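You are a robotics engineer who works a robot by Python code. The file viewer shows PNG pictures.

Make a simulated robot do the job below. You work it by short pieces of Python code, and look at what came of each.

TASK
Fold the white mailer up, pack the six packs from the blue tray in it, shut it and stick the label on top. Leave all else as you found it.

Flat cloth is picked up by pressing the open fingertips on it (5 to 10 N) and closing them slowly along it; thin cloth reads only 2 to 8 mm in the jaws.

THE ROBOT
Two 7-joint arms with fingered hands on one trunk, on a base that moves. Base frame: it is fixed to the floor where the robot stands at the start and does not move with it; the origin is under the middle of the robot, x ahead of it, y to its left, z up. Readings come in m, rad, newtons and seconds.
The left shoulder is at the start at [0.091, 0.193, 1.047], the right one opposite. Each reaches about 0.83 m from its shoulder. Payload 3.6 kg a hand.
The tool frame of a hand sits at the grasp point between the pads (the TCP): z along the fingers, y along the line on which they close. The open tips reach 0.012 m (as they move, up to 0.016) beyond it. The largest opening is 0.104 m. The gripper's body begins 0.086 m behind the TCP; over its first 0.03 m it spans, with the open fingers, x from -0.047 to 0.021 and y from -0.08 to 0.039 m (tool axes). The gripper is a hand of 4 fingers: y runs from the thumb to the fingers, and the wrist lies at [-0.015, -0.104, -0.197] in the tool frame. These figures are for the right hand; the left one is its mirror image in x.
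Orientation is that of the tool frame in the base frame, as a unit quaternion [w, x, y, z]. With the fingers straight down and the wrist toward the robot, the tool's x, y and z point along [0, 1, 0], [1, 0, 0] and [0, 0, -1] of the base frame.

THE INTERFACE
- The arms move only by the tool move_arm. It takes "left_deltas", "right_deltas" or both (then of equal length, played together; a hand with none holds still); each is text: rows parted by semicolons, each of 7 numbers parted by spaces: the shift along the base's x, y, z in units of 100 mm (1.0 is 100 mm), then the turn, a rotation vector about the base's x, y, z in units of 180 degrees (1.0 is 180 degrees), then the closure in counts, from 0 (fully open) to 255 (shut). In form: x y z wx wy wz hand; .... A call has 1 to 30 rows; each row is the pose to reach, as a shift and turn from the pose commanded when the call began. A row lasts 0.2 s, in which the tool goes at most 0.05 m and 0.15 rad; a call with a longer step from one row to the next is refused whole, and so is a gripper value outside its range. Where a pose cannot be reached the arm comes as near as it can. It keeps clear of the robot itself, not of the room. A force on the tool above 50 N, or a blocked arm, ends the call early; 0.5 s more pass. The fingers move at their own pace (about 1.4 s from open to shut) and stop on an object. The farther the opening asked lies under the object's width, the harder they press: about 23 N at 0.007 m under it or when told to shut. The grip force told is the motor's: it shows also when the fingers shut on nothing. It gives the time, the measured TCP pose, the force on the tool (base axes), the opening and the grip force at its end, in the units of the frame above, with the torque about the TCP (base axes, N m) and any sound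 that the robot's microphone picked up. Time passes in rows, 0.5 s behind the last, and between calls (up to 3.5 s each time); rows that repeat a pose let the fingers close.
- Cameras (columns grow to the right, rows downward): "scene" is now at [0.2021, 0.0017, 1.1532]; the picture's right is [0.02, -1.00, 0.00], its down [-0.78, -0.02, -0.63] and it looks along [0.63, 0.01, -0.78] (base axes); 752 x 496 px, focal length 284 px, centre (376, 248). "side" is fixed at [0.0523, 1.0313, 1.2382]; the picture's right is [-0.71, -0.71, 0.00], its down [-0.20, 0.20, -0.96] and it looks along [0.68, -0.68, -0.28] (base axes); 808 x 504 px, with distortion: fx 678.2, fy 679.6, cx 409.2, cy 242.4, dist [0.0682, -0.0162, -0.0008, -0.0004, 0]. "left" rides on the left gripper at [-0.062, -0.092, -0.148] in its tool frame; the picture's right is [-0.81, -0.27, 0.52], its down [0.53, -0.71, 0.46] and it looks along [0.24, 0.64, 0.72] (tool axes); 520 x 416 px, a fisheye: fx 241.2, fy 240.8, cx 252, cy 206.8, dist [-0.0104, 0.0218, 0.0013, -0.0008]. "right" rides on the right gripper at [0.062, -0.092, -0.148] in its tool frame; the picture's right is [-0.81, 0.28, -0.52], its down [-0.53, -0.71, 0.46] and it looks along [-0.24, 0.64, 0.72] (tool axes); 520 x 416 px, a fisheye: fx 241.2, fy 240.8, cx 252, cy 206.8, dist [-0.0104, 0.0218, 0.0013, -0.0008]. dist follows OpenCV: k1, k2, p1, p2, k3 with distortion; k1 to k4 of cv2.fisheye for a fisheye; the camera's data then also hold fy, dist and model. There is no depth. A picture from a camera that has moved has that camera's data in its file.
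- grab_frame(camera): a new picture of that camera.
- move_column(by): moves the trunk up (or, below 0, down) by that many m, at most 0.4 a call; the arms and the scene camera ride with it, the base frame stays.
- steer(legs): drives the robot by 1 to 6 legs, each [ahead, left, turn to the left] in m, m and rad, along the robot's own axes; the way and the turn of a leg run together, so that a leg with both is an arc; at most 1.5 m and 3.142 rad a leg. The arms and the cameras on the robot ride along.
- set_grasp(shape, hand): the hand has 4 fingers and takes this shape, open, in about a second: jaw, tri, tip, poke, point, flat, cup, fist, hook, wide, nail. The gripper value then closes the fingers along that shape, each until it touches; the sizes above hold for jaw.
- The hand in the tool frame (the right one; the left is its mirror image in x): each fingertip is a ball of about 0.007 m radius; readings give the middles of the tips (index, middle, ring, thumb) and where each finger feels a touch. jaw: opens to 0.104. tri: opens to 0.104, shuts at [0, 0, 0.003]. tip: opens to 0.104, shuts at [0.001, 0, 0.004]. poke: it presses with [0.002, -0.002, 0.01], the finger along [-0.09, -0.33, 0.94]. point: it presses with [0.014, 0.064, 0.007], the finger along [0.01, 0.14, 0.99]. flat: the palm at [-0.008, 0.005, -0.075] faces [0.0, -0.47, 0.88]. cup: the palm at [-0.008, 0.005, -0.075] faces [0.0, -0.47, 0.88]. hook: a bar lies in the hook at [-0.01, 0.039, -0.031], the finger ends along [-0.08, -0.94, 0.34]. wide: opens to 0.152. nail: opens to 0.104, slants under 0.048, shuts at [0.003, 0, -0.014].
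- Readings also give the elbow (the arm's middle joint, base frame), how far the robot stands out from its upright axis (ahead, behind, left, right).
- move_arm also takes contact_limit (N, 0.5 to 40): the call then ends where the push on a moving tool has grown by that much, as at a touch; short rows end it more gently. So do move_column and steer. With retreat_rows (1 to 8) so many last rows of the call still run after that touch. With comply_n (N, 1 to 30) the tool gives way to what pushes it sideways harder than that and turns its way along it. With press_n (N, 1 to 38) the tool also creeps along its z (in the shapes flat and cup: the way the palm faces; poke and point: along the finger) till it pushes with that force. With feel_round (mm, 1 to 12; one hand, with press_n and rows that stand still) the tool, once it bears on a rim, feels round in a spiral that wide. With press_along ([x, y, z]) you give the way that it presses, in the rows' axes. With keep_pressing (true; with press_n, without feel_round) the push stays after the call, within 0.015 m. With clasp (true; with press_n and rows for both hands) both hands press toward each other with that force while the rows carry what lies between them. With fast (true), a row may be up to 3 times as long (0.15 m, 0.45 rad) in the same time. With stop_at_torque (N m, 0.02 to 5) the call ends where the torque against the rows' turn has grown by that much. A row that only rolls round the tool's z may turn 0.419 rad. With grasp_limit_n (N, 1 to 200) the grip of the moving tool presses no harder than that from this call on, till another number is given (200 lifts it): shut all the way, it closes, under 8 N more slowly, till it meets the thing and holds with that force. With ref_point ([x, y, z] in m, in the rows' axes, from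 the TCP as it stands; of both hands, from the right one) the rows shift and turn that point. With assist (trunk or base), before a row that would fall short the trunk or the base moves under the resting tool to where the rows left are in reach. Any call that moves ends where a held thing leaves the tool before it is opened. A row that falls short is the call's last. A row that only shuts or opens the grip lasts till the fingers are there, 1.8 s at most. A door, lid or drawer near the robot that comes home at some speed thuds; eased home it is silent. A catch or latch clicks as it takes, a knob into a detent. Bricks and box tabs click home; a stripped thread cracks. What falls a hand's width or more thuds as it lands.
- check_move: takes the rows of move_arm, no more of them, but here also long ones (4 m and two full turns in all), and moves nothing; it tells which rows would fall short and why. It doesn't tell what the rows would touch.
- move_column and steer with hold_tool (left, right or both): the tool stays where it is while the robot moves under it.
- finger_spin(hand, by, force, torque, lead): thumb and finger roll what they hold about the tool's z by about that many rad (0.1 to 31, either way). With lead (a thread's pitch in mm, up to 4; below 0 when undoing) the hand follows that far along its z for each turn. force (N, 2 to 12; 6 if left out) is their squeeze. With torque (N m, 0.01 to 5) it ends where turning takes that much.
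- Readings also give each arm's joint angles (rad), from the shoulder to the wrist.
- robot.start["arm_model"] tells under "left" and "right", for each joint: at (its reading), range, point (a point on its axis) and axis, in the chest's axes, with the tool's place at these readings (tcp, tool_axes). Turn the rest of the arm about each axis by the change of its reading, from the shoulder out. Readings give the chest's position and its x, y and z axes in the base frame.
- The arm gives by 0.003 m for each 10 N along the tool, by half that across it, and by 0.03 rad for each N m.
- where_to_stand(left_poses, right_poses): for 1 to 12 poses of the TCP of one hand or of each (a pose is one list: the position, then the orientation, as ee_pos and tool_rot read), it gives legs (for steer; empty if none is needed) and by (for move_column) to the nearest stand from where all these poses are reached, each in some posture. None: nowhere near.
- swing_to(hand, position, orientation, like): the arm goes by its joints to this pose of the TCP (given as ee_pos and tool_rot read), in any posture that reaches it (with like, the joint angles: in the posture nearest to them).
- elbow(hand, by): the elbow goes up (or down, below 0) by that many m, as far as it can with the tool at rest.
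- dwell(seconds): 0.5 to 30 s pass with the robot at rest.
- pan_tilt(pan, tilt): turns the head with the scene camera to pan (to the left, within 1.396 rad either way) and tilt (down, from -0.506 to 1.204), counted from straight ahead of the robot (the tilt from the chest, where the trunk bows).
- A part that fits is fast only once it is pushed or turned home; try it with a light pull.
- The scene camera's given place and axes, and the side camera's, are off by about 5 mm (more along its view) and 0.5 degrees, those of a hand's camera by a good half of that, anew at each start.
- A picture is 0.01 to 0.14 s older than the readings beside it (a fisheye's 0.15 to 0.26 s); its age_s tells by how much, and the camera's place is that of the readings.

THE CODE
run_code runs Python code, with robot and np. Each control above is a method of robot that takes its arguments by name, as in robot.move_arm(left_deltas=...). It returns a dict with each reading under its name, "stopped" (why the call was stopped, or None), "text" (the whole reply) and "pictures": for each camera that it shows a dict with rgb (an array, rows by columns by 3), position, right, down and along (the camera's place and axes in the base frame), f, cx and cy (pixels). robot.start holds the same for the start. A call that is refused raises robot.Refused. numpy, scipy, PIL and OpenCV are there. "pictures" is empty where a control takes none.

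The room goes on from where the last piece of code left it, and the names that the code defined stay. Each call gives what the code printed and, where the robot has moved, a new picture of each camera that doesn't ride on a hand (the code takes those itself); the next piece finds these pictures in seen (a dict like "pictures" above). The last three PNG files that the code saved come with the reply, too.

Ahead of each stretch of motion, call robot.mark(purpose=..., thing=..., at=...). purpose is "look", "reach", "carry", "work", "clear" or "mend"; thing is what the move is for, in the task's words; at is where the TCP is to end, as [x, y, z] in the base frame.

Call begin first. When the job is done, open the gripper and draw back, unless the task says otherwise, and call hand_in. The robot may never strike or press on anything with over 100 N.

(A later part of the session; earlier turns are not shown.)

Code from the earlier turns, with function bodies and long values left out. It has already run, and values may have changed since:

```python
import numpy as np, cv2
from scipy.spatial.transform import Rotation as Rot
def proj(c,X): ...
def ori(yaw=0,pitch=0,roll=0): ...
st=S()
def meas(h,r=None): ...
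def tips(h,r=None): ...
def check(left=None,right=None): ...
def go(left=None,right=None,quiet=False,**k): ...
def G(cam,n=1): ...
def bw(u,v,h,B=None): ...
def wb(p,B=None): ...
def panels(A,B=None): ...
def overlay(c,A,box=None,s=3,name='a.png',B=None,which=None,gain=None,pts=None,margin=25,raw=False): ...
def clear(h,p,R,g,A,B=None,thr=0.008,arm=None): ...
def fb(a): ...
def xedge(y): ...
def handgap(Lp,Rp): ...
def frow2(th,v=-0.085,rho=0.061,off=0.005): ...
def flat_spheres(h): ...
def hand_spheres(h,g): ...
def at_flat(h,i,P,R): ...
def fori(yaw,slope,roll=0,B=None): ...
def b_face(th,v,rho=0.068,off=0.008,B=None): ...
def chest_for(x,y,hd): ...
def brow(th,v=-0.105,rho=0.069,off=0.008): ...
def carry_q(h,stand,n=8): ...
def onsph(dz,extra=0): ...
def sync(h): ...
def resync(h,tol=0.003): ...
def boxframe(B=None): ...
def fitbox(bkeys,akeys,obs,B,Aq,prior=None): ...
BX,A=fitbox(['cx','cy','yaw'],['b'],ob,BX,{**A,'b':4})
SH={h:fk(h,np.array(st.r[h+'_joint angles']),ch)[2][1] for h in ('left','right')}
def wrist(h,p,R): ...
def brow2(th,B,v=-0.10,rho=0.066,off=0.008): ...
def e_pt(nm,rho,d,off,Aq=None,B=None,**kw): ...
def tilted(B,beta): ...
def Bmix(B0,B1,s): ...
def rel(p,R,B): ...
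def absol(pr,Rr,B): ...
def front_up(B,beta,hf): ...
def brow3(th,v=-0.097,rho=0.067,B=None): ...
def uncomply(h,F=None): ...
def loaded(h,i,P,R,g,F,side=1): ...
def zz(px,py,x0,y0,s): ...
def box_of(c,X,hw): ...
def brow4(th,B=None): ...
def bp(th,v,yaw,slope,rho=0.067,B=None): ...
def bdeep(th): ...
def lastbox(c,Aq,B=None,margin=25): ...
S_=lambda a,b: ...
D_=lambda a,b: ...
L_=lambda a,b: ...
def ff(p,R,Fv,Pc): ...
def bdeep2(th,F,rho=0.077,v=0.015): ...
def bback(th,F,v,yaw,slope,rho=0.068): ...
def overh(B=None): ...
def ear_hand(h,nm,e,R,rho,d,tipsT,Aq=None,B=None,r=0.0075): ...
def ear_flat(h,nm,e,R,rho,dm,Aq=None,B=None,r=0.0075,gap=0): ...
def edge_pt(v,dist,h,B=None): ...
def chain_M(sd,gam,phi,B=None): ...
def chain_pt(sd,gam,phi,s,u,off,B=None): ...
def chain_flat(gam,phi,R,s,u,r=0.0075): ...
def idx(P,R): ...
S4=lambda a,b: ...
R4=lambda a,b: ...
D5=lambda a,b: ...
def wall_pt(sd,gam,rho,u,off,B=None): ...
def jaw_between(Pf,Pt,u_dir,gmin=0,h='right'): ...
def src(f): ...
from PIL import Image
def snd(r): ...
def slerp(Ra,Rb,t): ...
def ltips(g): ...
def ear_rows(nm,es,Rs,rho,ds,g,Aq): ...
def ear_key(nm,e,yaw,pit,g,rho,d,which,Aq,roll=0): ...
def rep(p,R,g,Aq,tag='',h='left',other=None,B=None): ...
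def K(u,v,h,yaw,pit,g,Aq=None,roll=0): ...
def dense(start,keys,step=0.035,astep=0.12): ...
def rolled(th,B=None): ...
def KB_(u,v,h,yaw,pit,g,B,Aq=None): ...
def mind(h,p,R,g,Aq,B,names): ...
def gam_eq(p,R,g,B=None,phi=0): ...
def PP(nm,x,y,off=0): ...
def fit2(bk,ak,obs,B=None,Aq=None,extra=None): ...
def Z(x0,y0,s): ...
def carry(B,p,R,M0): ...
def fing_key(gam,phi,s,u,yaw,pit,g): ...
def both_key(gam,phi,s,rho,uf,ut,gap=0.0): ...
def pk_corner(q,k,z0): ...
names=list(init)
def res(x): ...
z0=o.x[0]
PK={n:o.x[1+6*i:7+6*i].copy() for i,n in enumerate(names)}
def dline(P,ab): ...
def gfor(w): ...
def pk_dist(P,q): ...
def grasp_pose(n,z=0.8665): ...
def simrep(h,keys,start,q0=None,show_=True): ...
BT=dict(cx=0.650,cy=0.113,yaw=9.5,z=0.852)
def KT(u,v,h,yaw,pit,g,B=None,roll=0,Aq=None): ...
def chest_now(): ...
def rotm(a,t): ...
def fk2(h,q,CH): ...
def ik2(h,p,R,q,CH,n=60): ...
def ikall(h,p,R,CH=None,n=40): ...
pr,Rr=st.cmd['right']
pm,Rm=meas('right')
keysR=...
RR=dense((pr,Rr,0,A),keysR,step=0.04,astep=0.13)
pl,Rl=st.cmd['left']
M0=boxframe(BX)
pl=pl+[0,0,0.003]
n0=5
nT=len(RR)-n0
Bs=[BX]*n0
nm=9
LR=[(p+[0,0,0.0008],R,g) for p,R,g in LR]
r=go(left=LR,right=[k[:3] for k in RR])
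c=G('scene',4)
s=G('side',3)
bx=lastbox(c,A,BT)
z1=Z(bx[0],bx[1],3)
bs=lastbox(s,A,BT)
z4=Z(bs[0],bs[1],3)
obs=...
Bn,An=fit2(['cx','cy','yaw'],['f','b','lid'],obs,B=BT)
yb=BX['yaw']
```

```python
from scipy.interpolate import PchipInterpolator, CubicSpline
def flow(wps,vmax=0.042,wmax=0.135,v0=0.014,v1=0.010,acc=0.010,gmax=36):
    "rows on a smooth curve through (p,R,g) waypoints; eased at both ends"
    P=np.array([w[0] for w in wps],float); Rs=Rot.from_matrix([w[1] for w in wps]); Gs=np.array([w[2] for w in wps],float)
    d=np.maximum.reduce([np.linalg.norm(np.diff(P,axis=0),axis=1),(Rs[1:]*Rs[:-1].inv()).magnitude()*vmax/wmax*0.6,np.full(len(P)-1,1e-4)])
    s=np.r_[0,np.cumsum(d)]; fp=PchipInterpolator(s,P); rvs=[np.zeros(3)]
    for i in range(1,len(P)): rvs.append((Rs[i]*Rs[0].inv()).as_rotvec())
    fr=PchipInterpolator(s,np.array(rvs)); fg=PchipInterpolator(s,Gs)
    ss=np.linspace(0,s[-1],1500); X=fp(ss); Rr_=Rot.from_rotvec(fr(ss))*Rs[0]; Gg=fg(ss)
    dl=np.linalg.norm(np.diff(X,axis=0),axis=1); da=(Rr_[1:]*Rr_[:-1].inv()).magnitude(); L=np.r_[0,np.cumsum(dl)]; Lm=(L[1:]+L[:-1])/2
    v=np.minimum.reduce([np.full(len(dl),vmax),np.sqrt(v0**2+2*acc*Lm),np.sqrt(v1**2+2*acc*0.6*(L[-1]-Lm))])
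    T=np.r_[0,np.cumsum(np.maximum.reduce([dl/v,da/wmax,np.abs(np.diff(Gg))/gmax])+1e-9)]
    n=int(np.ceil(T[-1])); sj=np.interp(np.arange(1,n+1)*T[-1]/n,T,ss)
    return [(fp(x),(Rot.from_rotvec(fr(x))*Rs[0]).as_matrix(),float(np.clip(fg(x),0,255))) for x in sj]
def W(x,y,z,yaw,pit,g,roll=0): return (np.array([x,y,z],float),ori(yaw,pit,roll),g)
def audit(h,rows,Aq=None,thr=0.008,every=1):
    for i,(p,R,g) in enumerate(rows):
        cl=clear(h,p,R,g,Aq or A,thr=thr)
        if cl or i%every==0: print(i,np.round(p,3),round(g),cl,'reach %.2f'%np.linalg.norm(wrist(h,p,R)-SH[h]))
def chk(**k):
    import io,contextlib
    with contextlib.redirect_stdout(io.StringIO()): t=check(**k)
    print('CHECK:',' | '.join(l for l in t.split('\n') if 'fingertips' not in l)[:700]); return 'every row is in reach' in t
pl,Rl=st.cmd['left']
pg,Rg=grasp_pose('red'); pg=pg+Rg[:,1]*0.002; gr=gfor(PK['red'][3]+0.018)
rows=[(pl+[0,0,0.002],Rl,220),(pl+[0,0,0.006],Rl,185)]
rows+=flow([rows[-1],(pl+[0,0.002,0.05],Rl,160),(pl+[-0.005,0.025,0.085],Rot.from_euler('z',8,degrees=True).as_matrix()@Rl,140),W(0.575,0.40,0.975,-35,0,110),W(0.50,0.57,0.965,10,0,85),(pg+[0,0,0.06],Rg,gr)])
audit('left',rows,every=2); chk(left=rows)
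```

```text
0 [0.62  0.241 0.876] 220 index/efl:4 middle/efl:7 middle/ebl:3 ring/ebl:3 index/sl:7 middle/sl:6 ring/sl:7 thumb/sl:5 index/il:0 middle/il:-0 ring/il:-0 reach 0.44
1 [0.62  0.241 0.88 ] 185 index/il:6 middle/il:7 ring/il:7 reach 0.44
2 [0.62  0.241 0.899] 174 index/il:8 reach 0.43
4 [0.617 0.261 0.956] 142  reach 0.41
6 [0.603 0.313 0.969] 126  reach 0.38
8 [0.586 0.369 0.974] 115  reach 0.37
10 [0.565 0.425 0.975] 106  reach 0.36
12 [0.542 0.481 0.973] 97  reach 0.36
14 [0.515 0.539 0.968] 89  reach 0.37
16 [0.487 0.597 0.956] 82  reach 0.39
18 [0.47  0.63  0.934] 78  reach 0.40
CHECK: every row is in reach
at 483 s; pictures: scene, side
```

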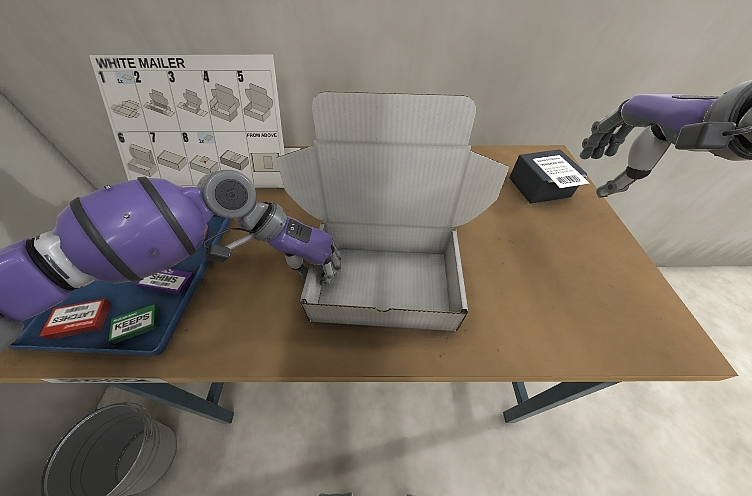

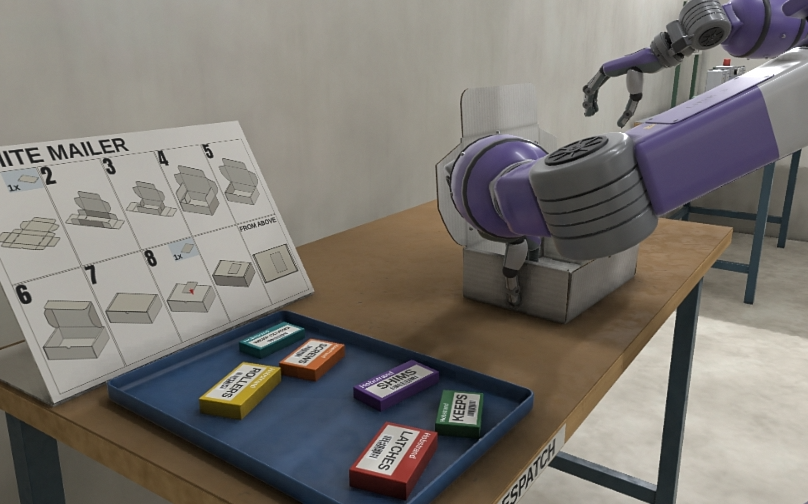

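```python
robot.mark(purpose='reach', thing='red pack (LATCHES)', at=[float(x) for x in pg])
r=go(left=rows); snd(r); resync('left')
import cv2
def pk_overlay(cam,name,box=None,s_=2,which=None,pts=None):
    im=np.clip(cam['rgb'],0,255).astype(np.uint8); box=box or (0,0,im.shape[1],im.shape[0])
    im=cv2.resize(im[box[1]:box[3],box[0]:box[2]],None,fx=s_,fy=s_,interpolation=cv2.INTER_CUBIC)
    f=lambda X:tuple(np.round((np.ravel(proj(cam,X))-box[:2]+0.5)*s_).astype(int).tolist())
    for n in (which or names):
        zz0=PKZ.get(n,z0); Cn=[pk_corner(PK[n],k,zz0) for k in 'ABCD']
        if (Cn[0]-cam['position'])@cam['along']<0.02: continue
        for a,b in zip(Cn,Cn[1:]+Cn[:1]):
            L=[f(a+(b-a)*t) for t in np.linspace(0,1,6)]
            for u_,v_ in zip(L,L[1:]): cv2.line(im,u_,v_,(255,255,0),1)
    for X in (pts if pts is not None else []): cv2.drawMarker(im,f(X),(0,255,0),cv2.MARKER_CROSS,10,1)
    Image.fromarray(im).save(name)
PKZ={}
ll=G('left',3); pk_overlay(ll,'a.png',s_=2,pts=pg+ltips(gr)@Rg.T)
c=G('scene',3); overlay(c,A,name='b.png',s=3)
```

```text
t 488.0 stopped: None
  left p [0.4634 0.6398 0.9247] F [-0.1, 0.4, -0.2] T [0.01, 0.01, -0.02] w 0.0718 gf 0.1 q [1.201, 1.873, -1.374, 1.838, 1.283, -0.386, 0.517]
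  extra {"left joints allow a turn about the tool's z of": [0.0, 0.0]}
  SOUND: []
   left tracking [-0.0014  0.0005 -0.0018] 0.13
at 488 s; pictures: scene, side, a.png, b.png
```

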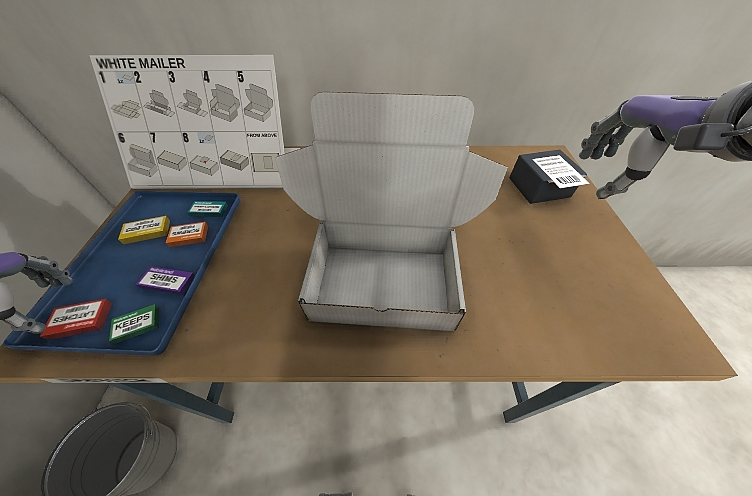

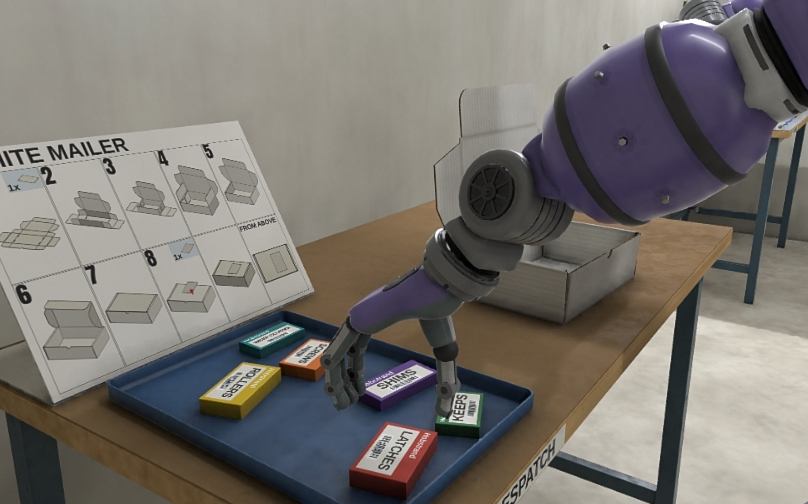

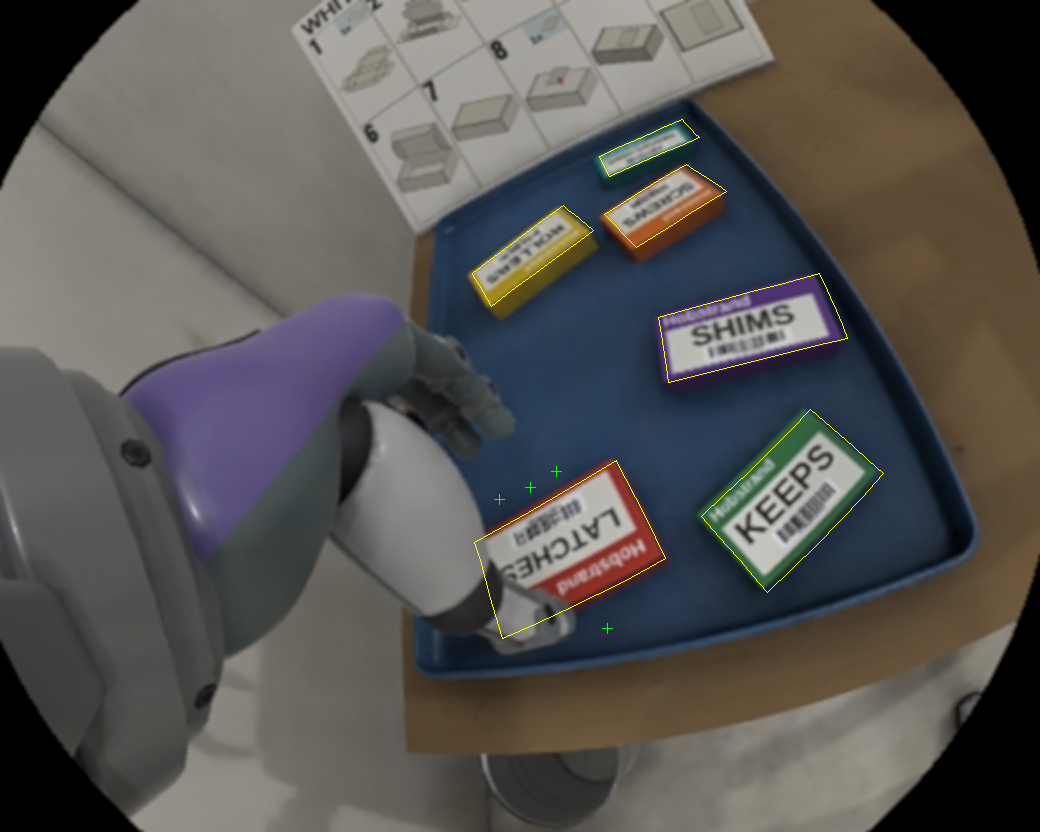

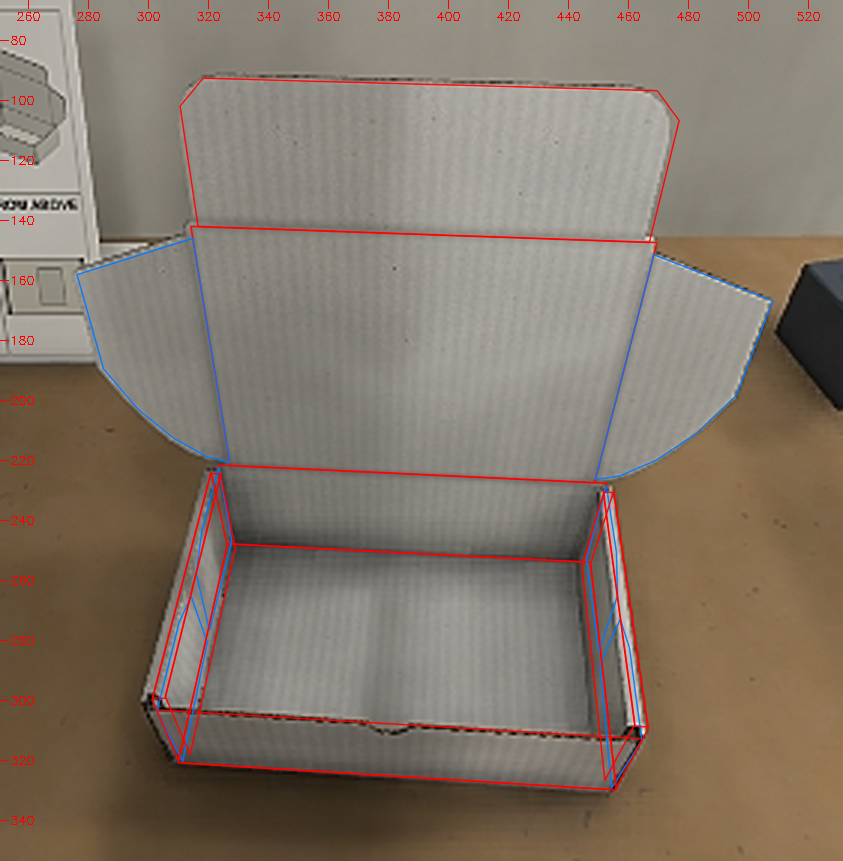

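```python
p0,R0=st.cmd['left']
rows=flow([(p0,R0,st.g['left']),(pg+[0,0,0.02],Rg,gr),(pg,Rg,gr)],v0=0.016,v1=0.007)
gc=min(255,gfor(PK['red'][3]-0.012))
rows+=[(pg,Rg,gc)]
print(len(rows),gr,gc)
if chk(left=rows):
    r=go(left=rows,grasp_limit_n=10); snd(r)
    print([t.round(4) for t in tips('left')])
ll=G('left',2); pk_overlay(ll,'a.png',s_=2)
```

```text
5 77.4993973301992 152.06080083897115
CHECK: every row is in reach
t 490.2 stopped: None
  left p [0.4628 0.6386 0.865 ] F [0.2, -0.8, 1.2] T [0.0, -0.01, 0.01] w 0.05 gf 9.9 q [1.201, 1.761, -1.511, 1.754, 1.007, -0.279, 0.759]
  extra {'left_touch': [[-0.0059, 0.0277, 0.0039], [0.0108, 0.0272, 0.0036], [0.0279, 0.0267, 0.0008], [-0.0005, -0.0282, 0.0043]], "left joints allow a turn about the tool's z of": [0.0, 0.0]}
  SOUND: []
[array([0.4949, 0.6467, 0.8606]), array([0.4883, 0.662 , 0.861 ]), array([0.4804, 0.678 , 0.8644]), array([0.4333, 0.6241, 0.8616])]
at 490 s; pictures: scene, side, a.png
```

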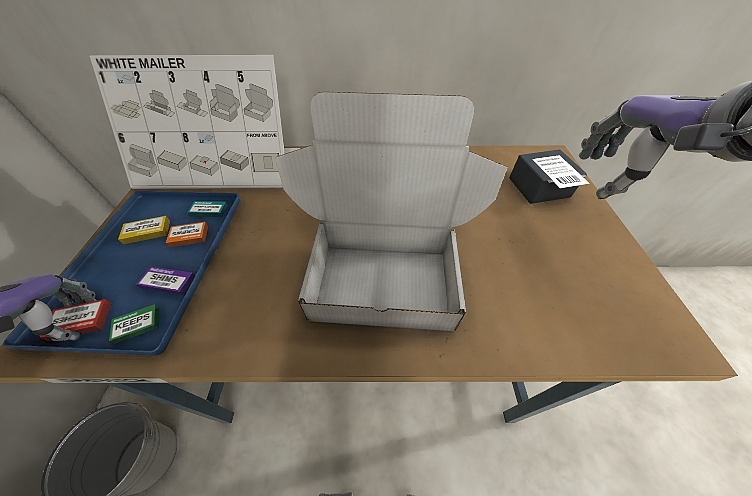

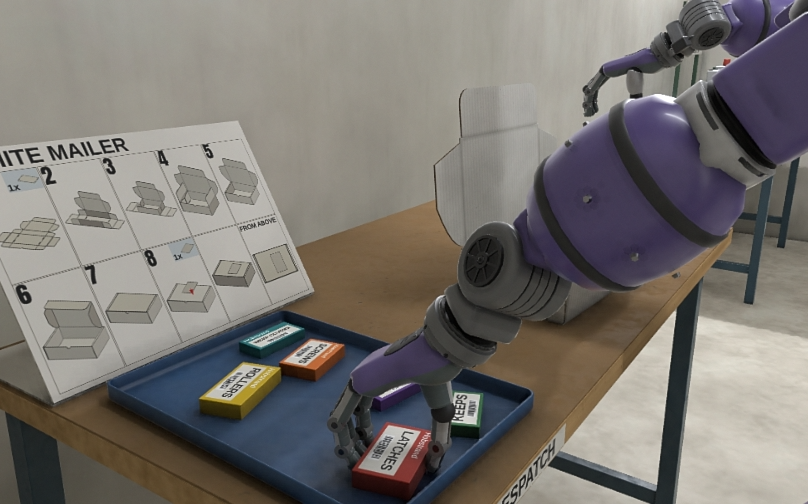

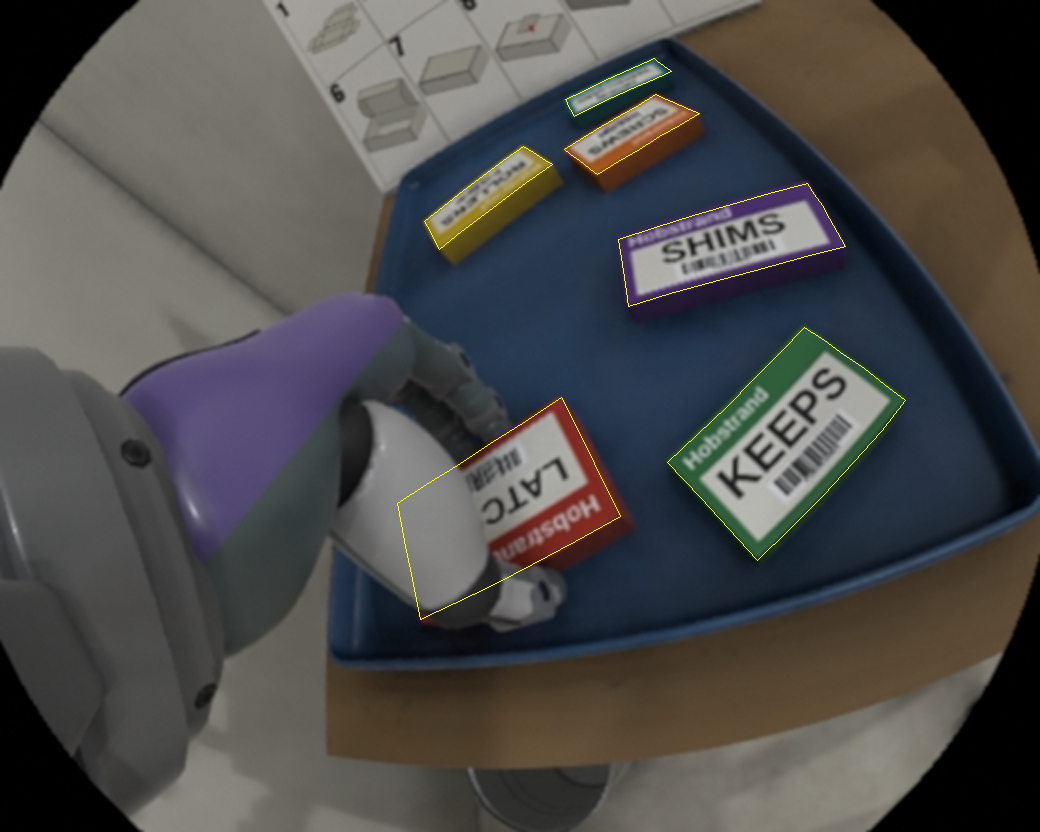

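```python
def place_rows(n,pg,Rg,g,v,ztcp,u=0.003):
    Rp=ori(yb,0); pp=bw(u,v-0.005,0); pp[2]=ztcp
    ya=PK[n][2]; mid=bw(-0.025,0.27,0); over=bw(-0.005,max(v+0.03,0.075),0)
    first=pg+(mid-pg)*np.array([0.12,0.16,0]); 
    wps=[(pg,Rg,g),(pg+[0,0,0.022],Rg,g),W(first[0],first[1],0.935,ya-(ya-yb)*0.1,0,g),W(mid[0],mid[1],0.975,yb+(ya-yb)*0.25,0,g),W(over[0],over[1],0.972,yb,0,g)]
    if v<0: q=bw(u,v+0.012,0); wps.append(W(q[0],q[1],0.935,yb,0,g))
    wps+=[(np.array([pp[0],pp[1],ztcp+0.022]),Rp,g),(pp,Rp,g)]
    return flow(wps,v0=0.012,v1=0.006),pp,Rp
def pack_gap(rows,n):
    "least gap between the carried pack and the mailer's panels"
    q=PK[n]; pts=np.array([[0.005+sx*q[4]/2*a,sy*q[3]/2,z_] for sx in(-1,1) for a in (0.33,1) for sy in(-1,1) for z_ in (0.0115,0.0115-q[5])]); best=(9,)
    PN=panels(A,BX)
    for i,(p,R,g) in enumerate(rows):
        X=p+pts@R.T
        for nm in ('f','b','sl','il','ir','lid','dl','tl'):
            M,poly=PN[nm][0],np.array(PN[nm][1]); L=(X-M[:3,3])@M[:3,:3]; C=np.clip(L[:,:2],poly.min(0),poly.max(0)); d=np.sqrt(((L[:,:2]-C)**2).sum(1)+L[:,2]**2).min()-0.0015
            if d<best[0]: best=(round(d,3),i,nm)
    return best
rows,pp,Rp=place_rows('red',pg,Rg,gc,-0.052,0.8655)
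audit('left',rows,every=2); print(pack_gap(rows,'red'),len(rows))
if chk(left=rows):
    robot.mark(purpose='carry', thing='red pack (LATCHES)', at=[float(x) for x in pp])
    r=go(left=rows); snd(r)
    print([wb(t).round(4) for t in tips('left')])
ll=G('left',2); Image.fromarray(ll['rgb'].astype(np.uint8)).resize((1040,832)).save('a.png')
```

```text
0 [0.465 0.639 0.883] 152  reach 0.42
2 [0.475 0.609 0.929] 152  reach 0.39
4 [0.506 0.539 0.954] 152  reach 0.34
6 [0.544 0.47  0.968] 152  reach 0.31
8 [0.577 0.397 0.975] 152  reach 0.30
10 [0.6   0.32  0.975] 152  reach 0.29
12 [0.617 0.241 0.974] 152  reach 0.29
14 [0.633 0.162 0.97 ] 152  reach 0.32
16 [0.647 0.091 0.949] 152  reach 0.36
18 [0.652 0.058 0.907] 152  reach 0.39
20 [0.652 0.055 0.874] 152  reach 0.40
21 [0.652 0.055 0.866] 152 index/floor:1 middle/floor:1 ring/floor:5 thumb/floor:2 index/table:4 middle/table:4 thumb/table:5 reach 0.41
(np.float64(0.03), 13, 'sl') 22
CHECK: every row is in reach
t 494.9 stopped: None
  left p [0.6515 0.0537 0.865 ] F [-0.9, 0.7, 2.6] T [0.04, 0.0, 0.0] w 0.0495 gf 9.8 q [1.4, 0.274, -1.508, 1.866, 0.37, -1.583, 1.489]
  extra {'left_touch': [[-0.0064, 0.027, 0.0037], [0.0114, 0.0264, 0.0041], [0.0264, 0.0267, -0.0001], [-0.0008, -0.0276, 0.0038]], "left joints allow a turn about the tool's z of": [3.84, -1.745]}
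  SOUND: []
[array([ 0.0348, -0.0639,  0.0087]), array([ 0.034 , -0.0477,  0.0089]), array([ 0.0341, -0.0313,  0.0115]), array([-0.0307, -0.0591,  0.0095])]
at 495 s; pictures: scene, side, a.png
```

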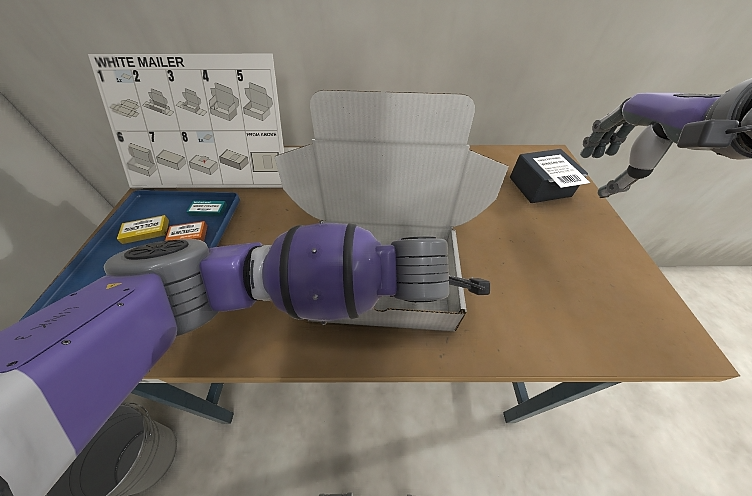

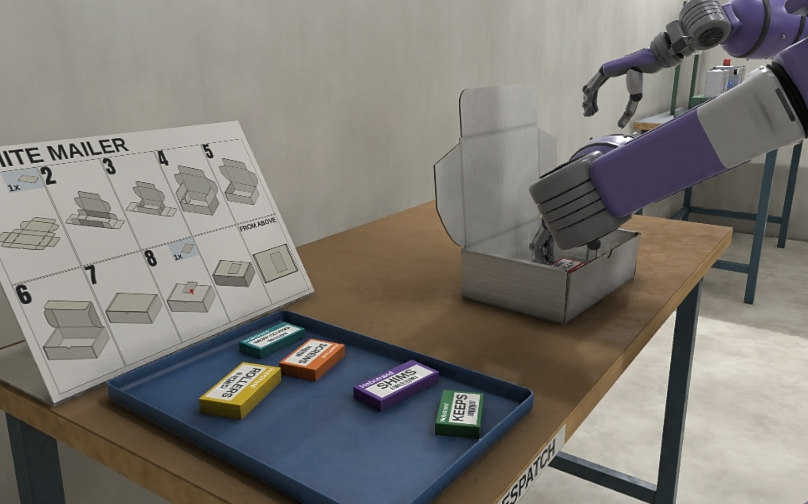

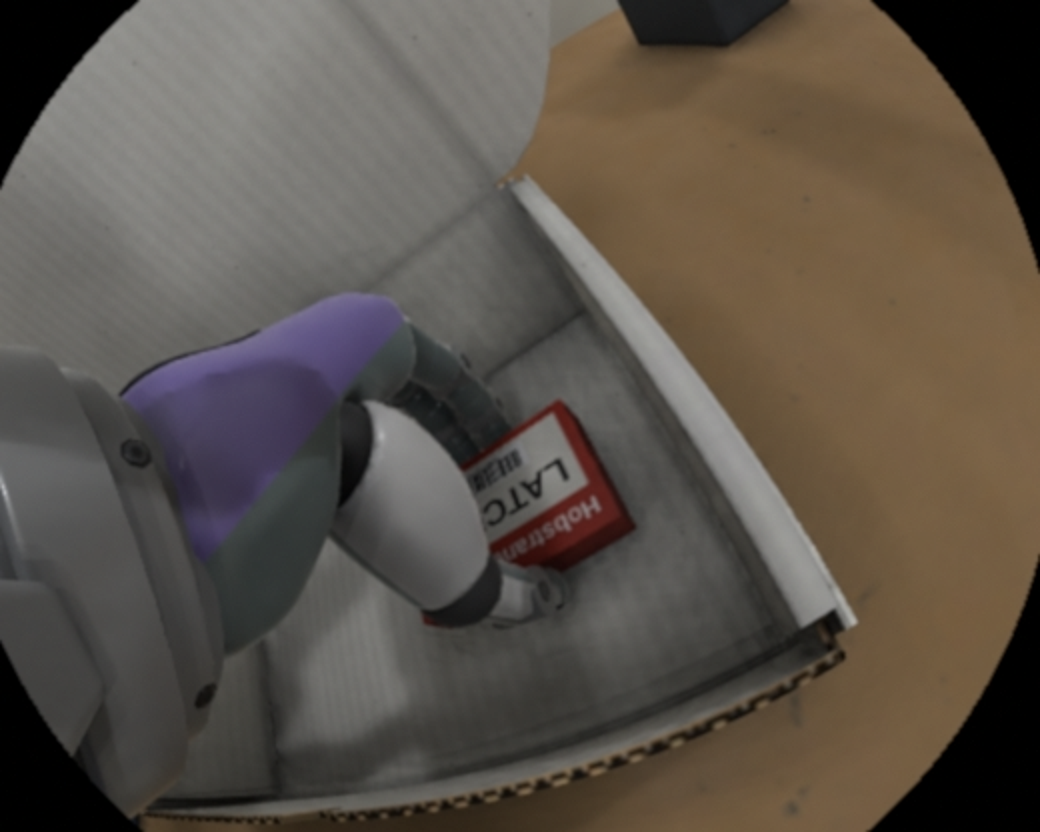

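```python
def fetch(n,prev,bias=0.0,extra=0.018,z=0.867,run=True):
    pp,Rp=st.cmd['left']; go_=gfor(PK[prev][3]+0.014)
    pg,Rg=grasp_pose(n,z); pg=pg+Rg[:,1]*bias; gr=gfor(PK[n][3]+extra); gc=min(255,gfor(PK[n][3]-0.012)); ya=PK[n][2]
    v=wb(pp)[1]; over=bw(-0.005,max(v+0.045,0.085),0); mid=bw(-0.02,0.27,0); last=pg+(mid-pg)*np.array([0.14,0.16,0])
    wps=[(pp,Rp,go_),(pp+[0,0,0.022],Rp,go_)]
    if v<0: q=bw(0.003,v+0.025,0); wps.append(W(q[0],q[1],0.93,yb,0,go_))
    wps+=[W(over[0],over[1],0.965,yb,0,(go_+gr)/2),W(mid[0],mid[1],0.965,yb+(ya-yb)*0.25,0,gr),W(last[0],last[1],0.925,ya-(ya-yb)*0.1,0,gr),(pg+[0,0,0.022],Rg,gr),(pg,Rg,gr)]
    rows=[(pp,Rp,go_)]+flow(wps,v0=0.012,v1=0.006)+[(pg,Rg,gc)]
    bad=[(i,clear('left',p,R,g,A,thr=0.012)) for i,(p,R,g) in enumerate(rows[3:],3)]; print(len(rows),[b for b in bad if b[1] and 'table' not in b[1]],'min reach %.2f'%min(np.linalg.norm(wrist('left',p,R)-SH['left']) for p,R,g in rows))
    if run and chk(left=rows):
        robot.mark(purpose='reach', thing=n+' pack', at=[float(x) for x in pg])
        r=go(left=rows,grasp_limit_n=10); snd(r)
        ok=r['stopped'] is None and abs(r['left_width']-(PK[n][3]-0.004))<0.004 and r['left_gripper_force']>7
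        print('grasp ok',ok,'meas z',r['left_ee_pos'][2]); return ok,pg,Rg,gc
    return False,pg,Rg,gc
def put(n,pg,Rg,gc,v,under):
    zg=meas('left')[0][2]
    rows,pp,Rp=place_rows(n,pg,Rg,gc,v,zg+under+0.0003)
    bad=[(i,clear('left',p,R,g,A,thr=0.012)) for i,(p,R,g) in enumerate(rows[:-2])]; print(len(rows),[b for b in bad if b[1] and 'table' not in b[1]],pack_gap(rows,n))
    if chk(left=rows):
        robot.mark(purpose='carry', thing=n+' pack', at=[float(x) for x in pp])
        r=go(left=rows); snd(r); return r
ok,pg,Rg,gc=fetch('yellow','red')
ll=G('left',2); pk_overlay(ll,'a.png',s_=2)
if ok:
    r=put('yellow',pg,Rg,gc,0.052,0.0)
    ll=G('left',2); Image.fromarray(ll['rgb'].astype(np.uint8)).resize((1040,832)).save('b.png')
```

```text
24 [] min reach 0.29
CHECK: every row is in reach
t 502.0 stopped: None
  left p [0.6809 0.6689 0.8663] F [0.2, 0.2, 0.6] T [0.0, -0.03, 0.0] w 0.0446 gf 10.4 q [1.37, 1.08, -1.159, 0.979, 1.234, -0.689, 0.286]
  extra {'left_touch': [[-0.0072, 0.0264, 0.0047], [0.0095, 0.0256, 0.0044], [0.0285, 0.0244, 0.0003], [-0.0011, -0.0257, 0.0032]], "left joints allow a turn about the tool's z of": [0.524, -1.396]}
  SOUND: []
grasp ok True meas z 0.8663
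20 [] (np.float64(0.019), 15, 'il')
CHECK: every row is in reach
t 506.4 stopped: None
  left p [0.6401 0.1566 0.8657] F [0.9, 0.4, -0.1] T [-0.02, 0.01, 0.01] w 0.0441 gf 10.0 q [1.347, 0.597, -1.442, 2.056, 0.377, -1.48, 1.396]
  extra {'left_touch': [[-0.0057, 0.0251, 0.0042], [0.0114, 0.0252, 0.0038], [0.0273, 0.0245, 0.0011], [0.0007, -0.0255, 0.0031]], "left joints allow a turn about the tool's z of": [4.014, -1.745]}
  SOUND: []
at 506 s; pictures: scene, side, a.png, b.png
```

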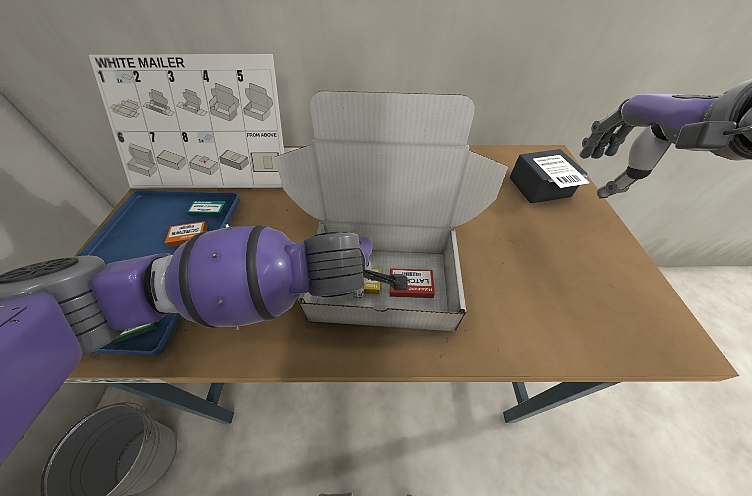

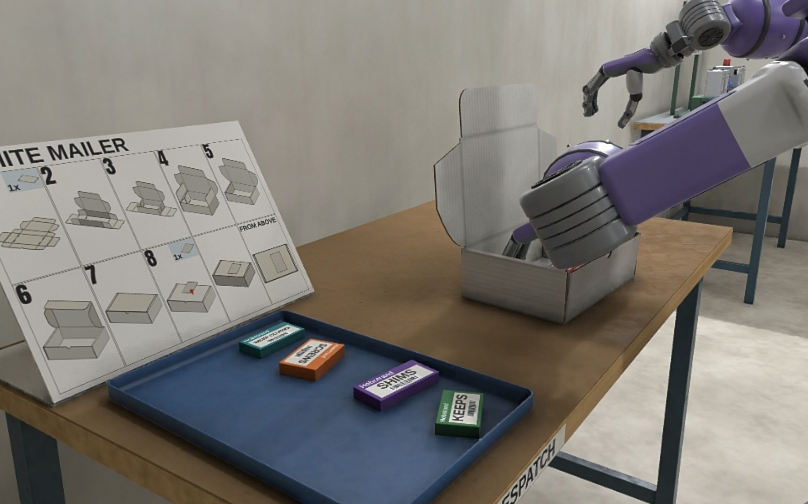

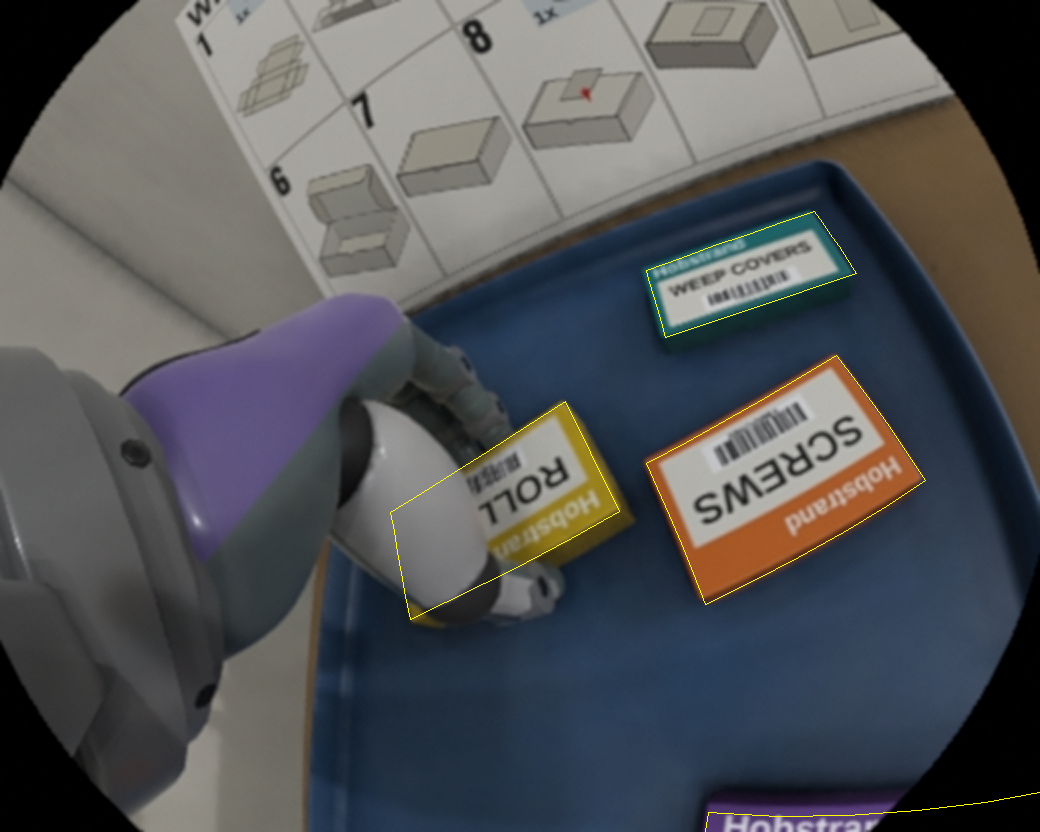

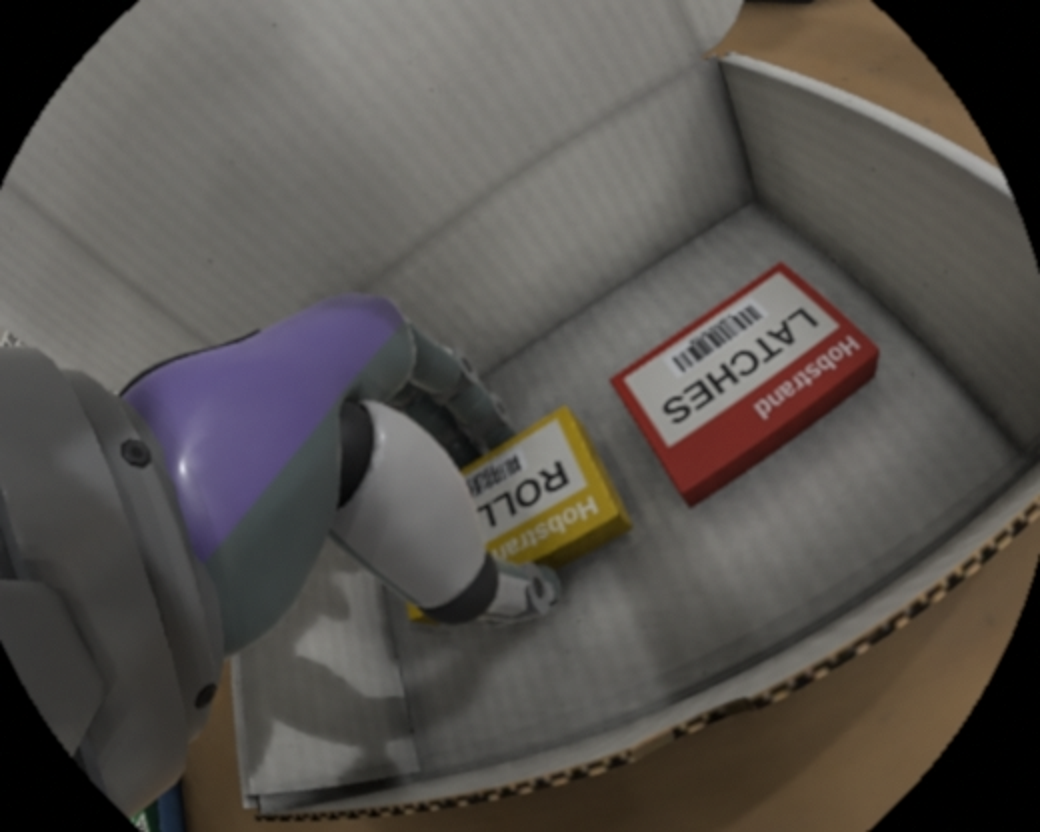

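```python
ok,pg,Rg,gc=fetch('orange','yellow')
ll=G('left',2); pk_overlay(ll,'a.png',s_=2,which=['orange','teal','purple'])
if ok:
    r=put('orange',pg,Rg,gc,-0.052,0.0162)
    ll=G('left',2); Image.fromarray(ll['rgb'].astype(np.uint8)).resize((1040,832)).save('b.png')
```

```text
19 [] min reach 0.29
CHECK: every row is in reach
t 512.3 stopped: None
  left p [0.6866 0.5676 0.8652] F [0.3, 0.9, -0.1] T [0.03, 0.04, -0.02] w 0.0444 gf 10.2 q [1.363, 1.15, -1.241, 1.401, 0.951, -0.759, 0.707]
  extra {'left_touch': [[-0.0057, 0.0242, 0.0036], [0.0124, 0.0234, 0.0042], [0.0272, 0.0223, -0.0002], [-0.0006, -0.0262, 0.0036]], "left joints allow a turn about the tool's z of": [1.222, -1.92]}
  SOUND: []
grasp ok True meas z 0.8652
20 [] (np.float64(0.03), 11, 'il')
CHECK: every row is in reach
t 516.7 stopped: None
  left p [0.6531 0.0544 0.8822] F [-0.3, 1.1, 4.4] T [0.01, -0.01, -0.02] w 0.0437 gf 9.8 q [1.428, 0.271, -1.487, 1.885, 0.405, -1.616, 1.482]
  extra {'left_touch': [[-0.0063, 0.0242, 0.0035], [0.0111, 0.0237, 0.0032], [0.0264, 0.0239, 0.0002], [-0.0007, -0.0256, 0.0026]], "left joints allow a turn about the tool's z of": [4.014, -1.745]}
  SOUND: []
at 517 s; pictures: scene, side, a.png, b.png
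```

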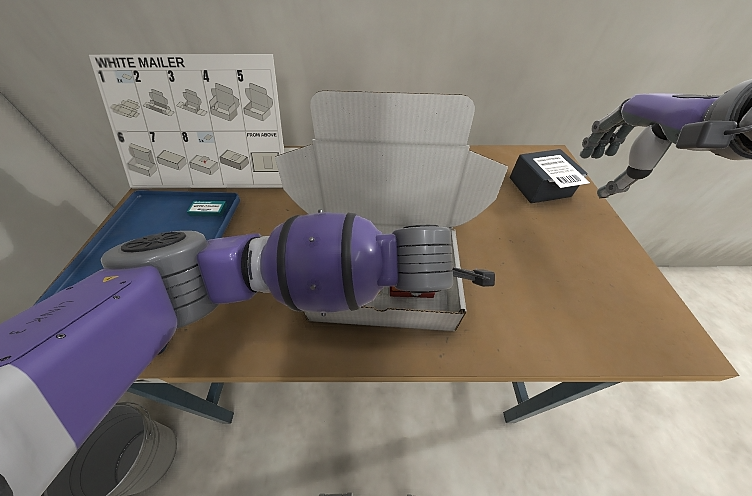

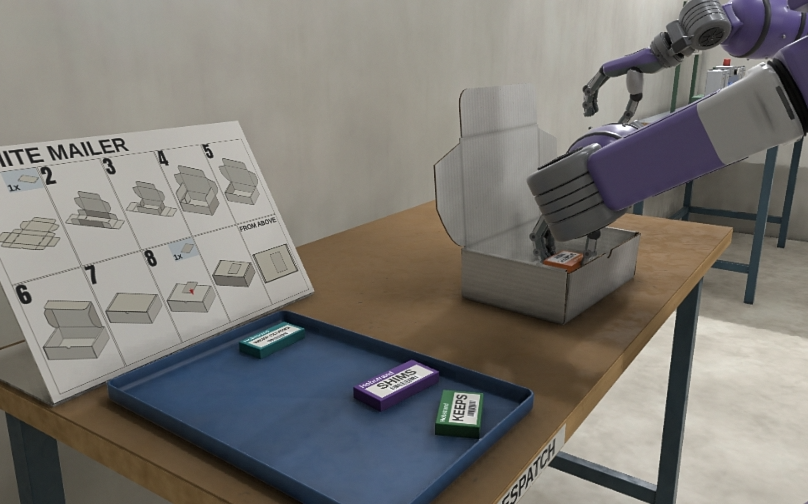

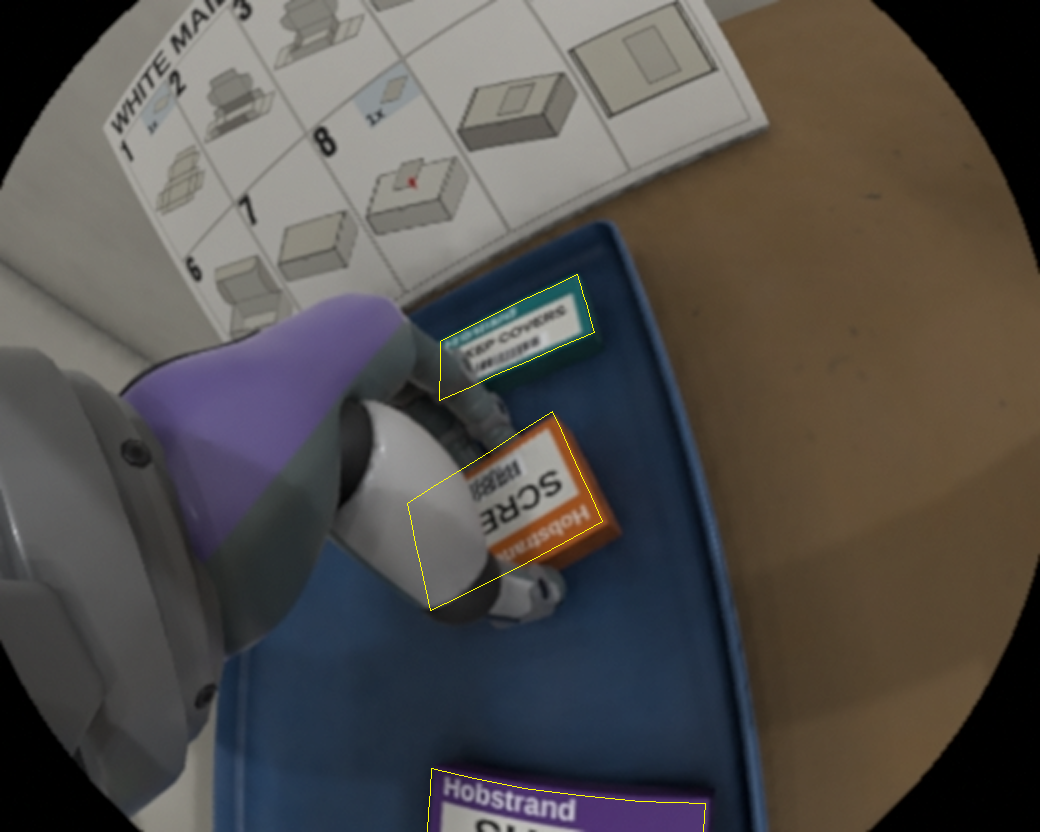

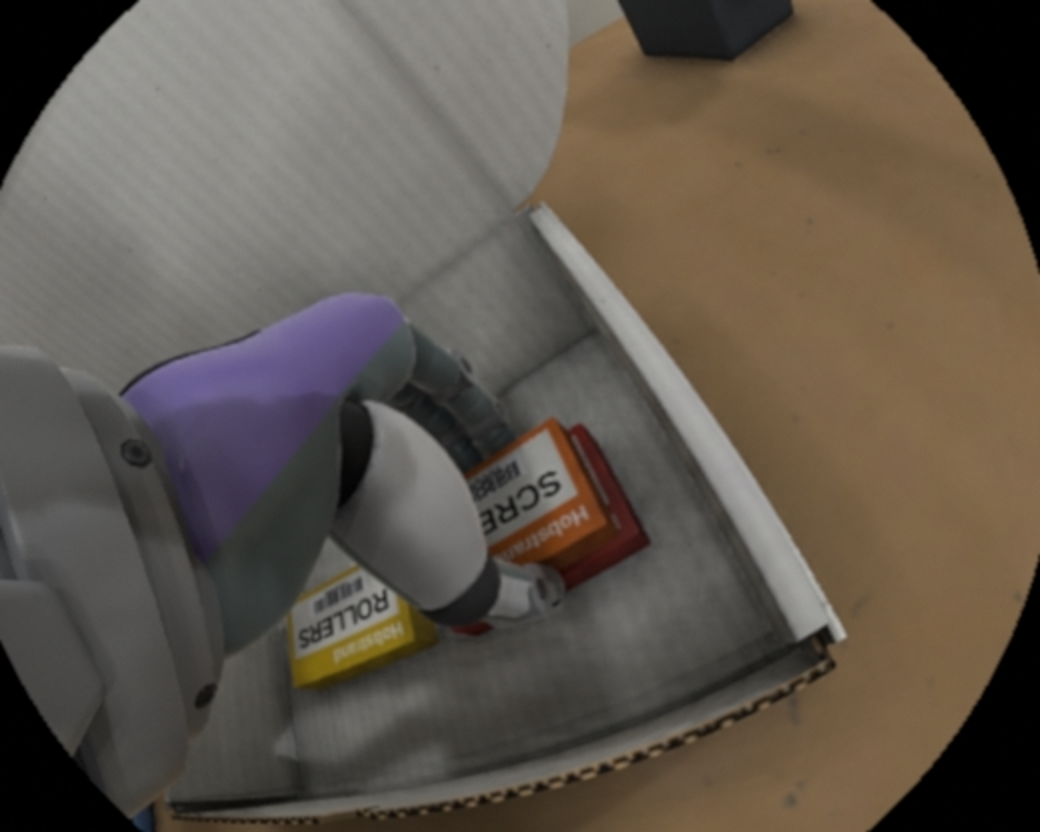

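```python
ok,pg,Rg,gc=fetch('purple','orange')
ll=G('left',2); pk_overlay(ll,'a.png',s_=2,which=['green','teal','purple'])
if ok:
    r=put('purple',pg,Rg,gc,0.052,0.0172)
    ll=G('left',2); Image.fromarray(ll['rgb'].astype(np.uint8)).resize((1040,832)).save('b.png')
```

```text
20 [] min reach 0.29
CHECK: every row is in reach
t 523.5 stopped: None
  left p [0.5657 0.5341 0.8667] F [-0.4, -0.3, 0.8] T [-0.02, 0.0, 0.02] w 0.0427 gf 10.1 q [1.185, 1.527, -1.295, 1.789, 1.204, -0.452, 0.312]
  extra {'left_touch': [[-0.0077, 0.025, 0.0084], None, [0.0282, 0.0197, 0.0002], [-0.0014, -0.0267, 0.0054]], "left joints allow a turn about the tool's z of": [0.0, 0.0]}
  SOUND: []
grasp ok True meas z 0.8667
16 [] (np.float64(0.015), 11, 'il')
CHECK: every row is in reach
t 527.1 stopped: None
  left p [0.639  0.1561 0.8829] F [-0.1, 0.2, 1.8] T [-0.01, 0.0, 0.04] w 0.0389 gf 10.2 q [1.379, 0.602, -1.421, 2.091, 0.419, -1.517, 1.388]
  extra {'left_touch': [[-0.0056, 0.0213, 0.004], [0.0106, 0.0218, 0.0042], [0.027, 0.0216, 0.0001], [-0.0008, -0.0227, 0.003]], "left joints allow a turn about the tool's z of": [4.014, -1.571]}
  SOUND: []
at 527 s; pictures: scene, side, a.png, b.png
```

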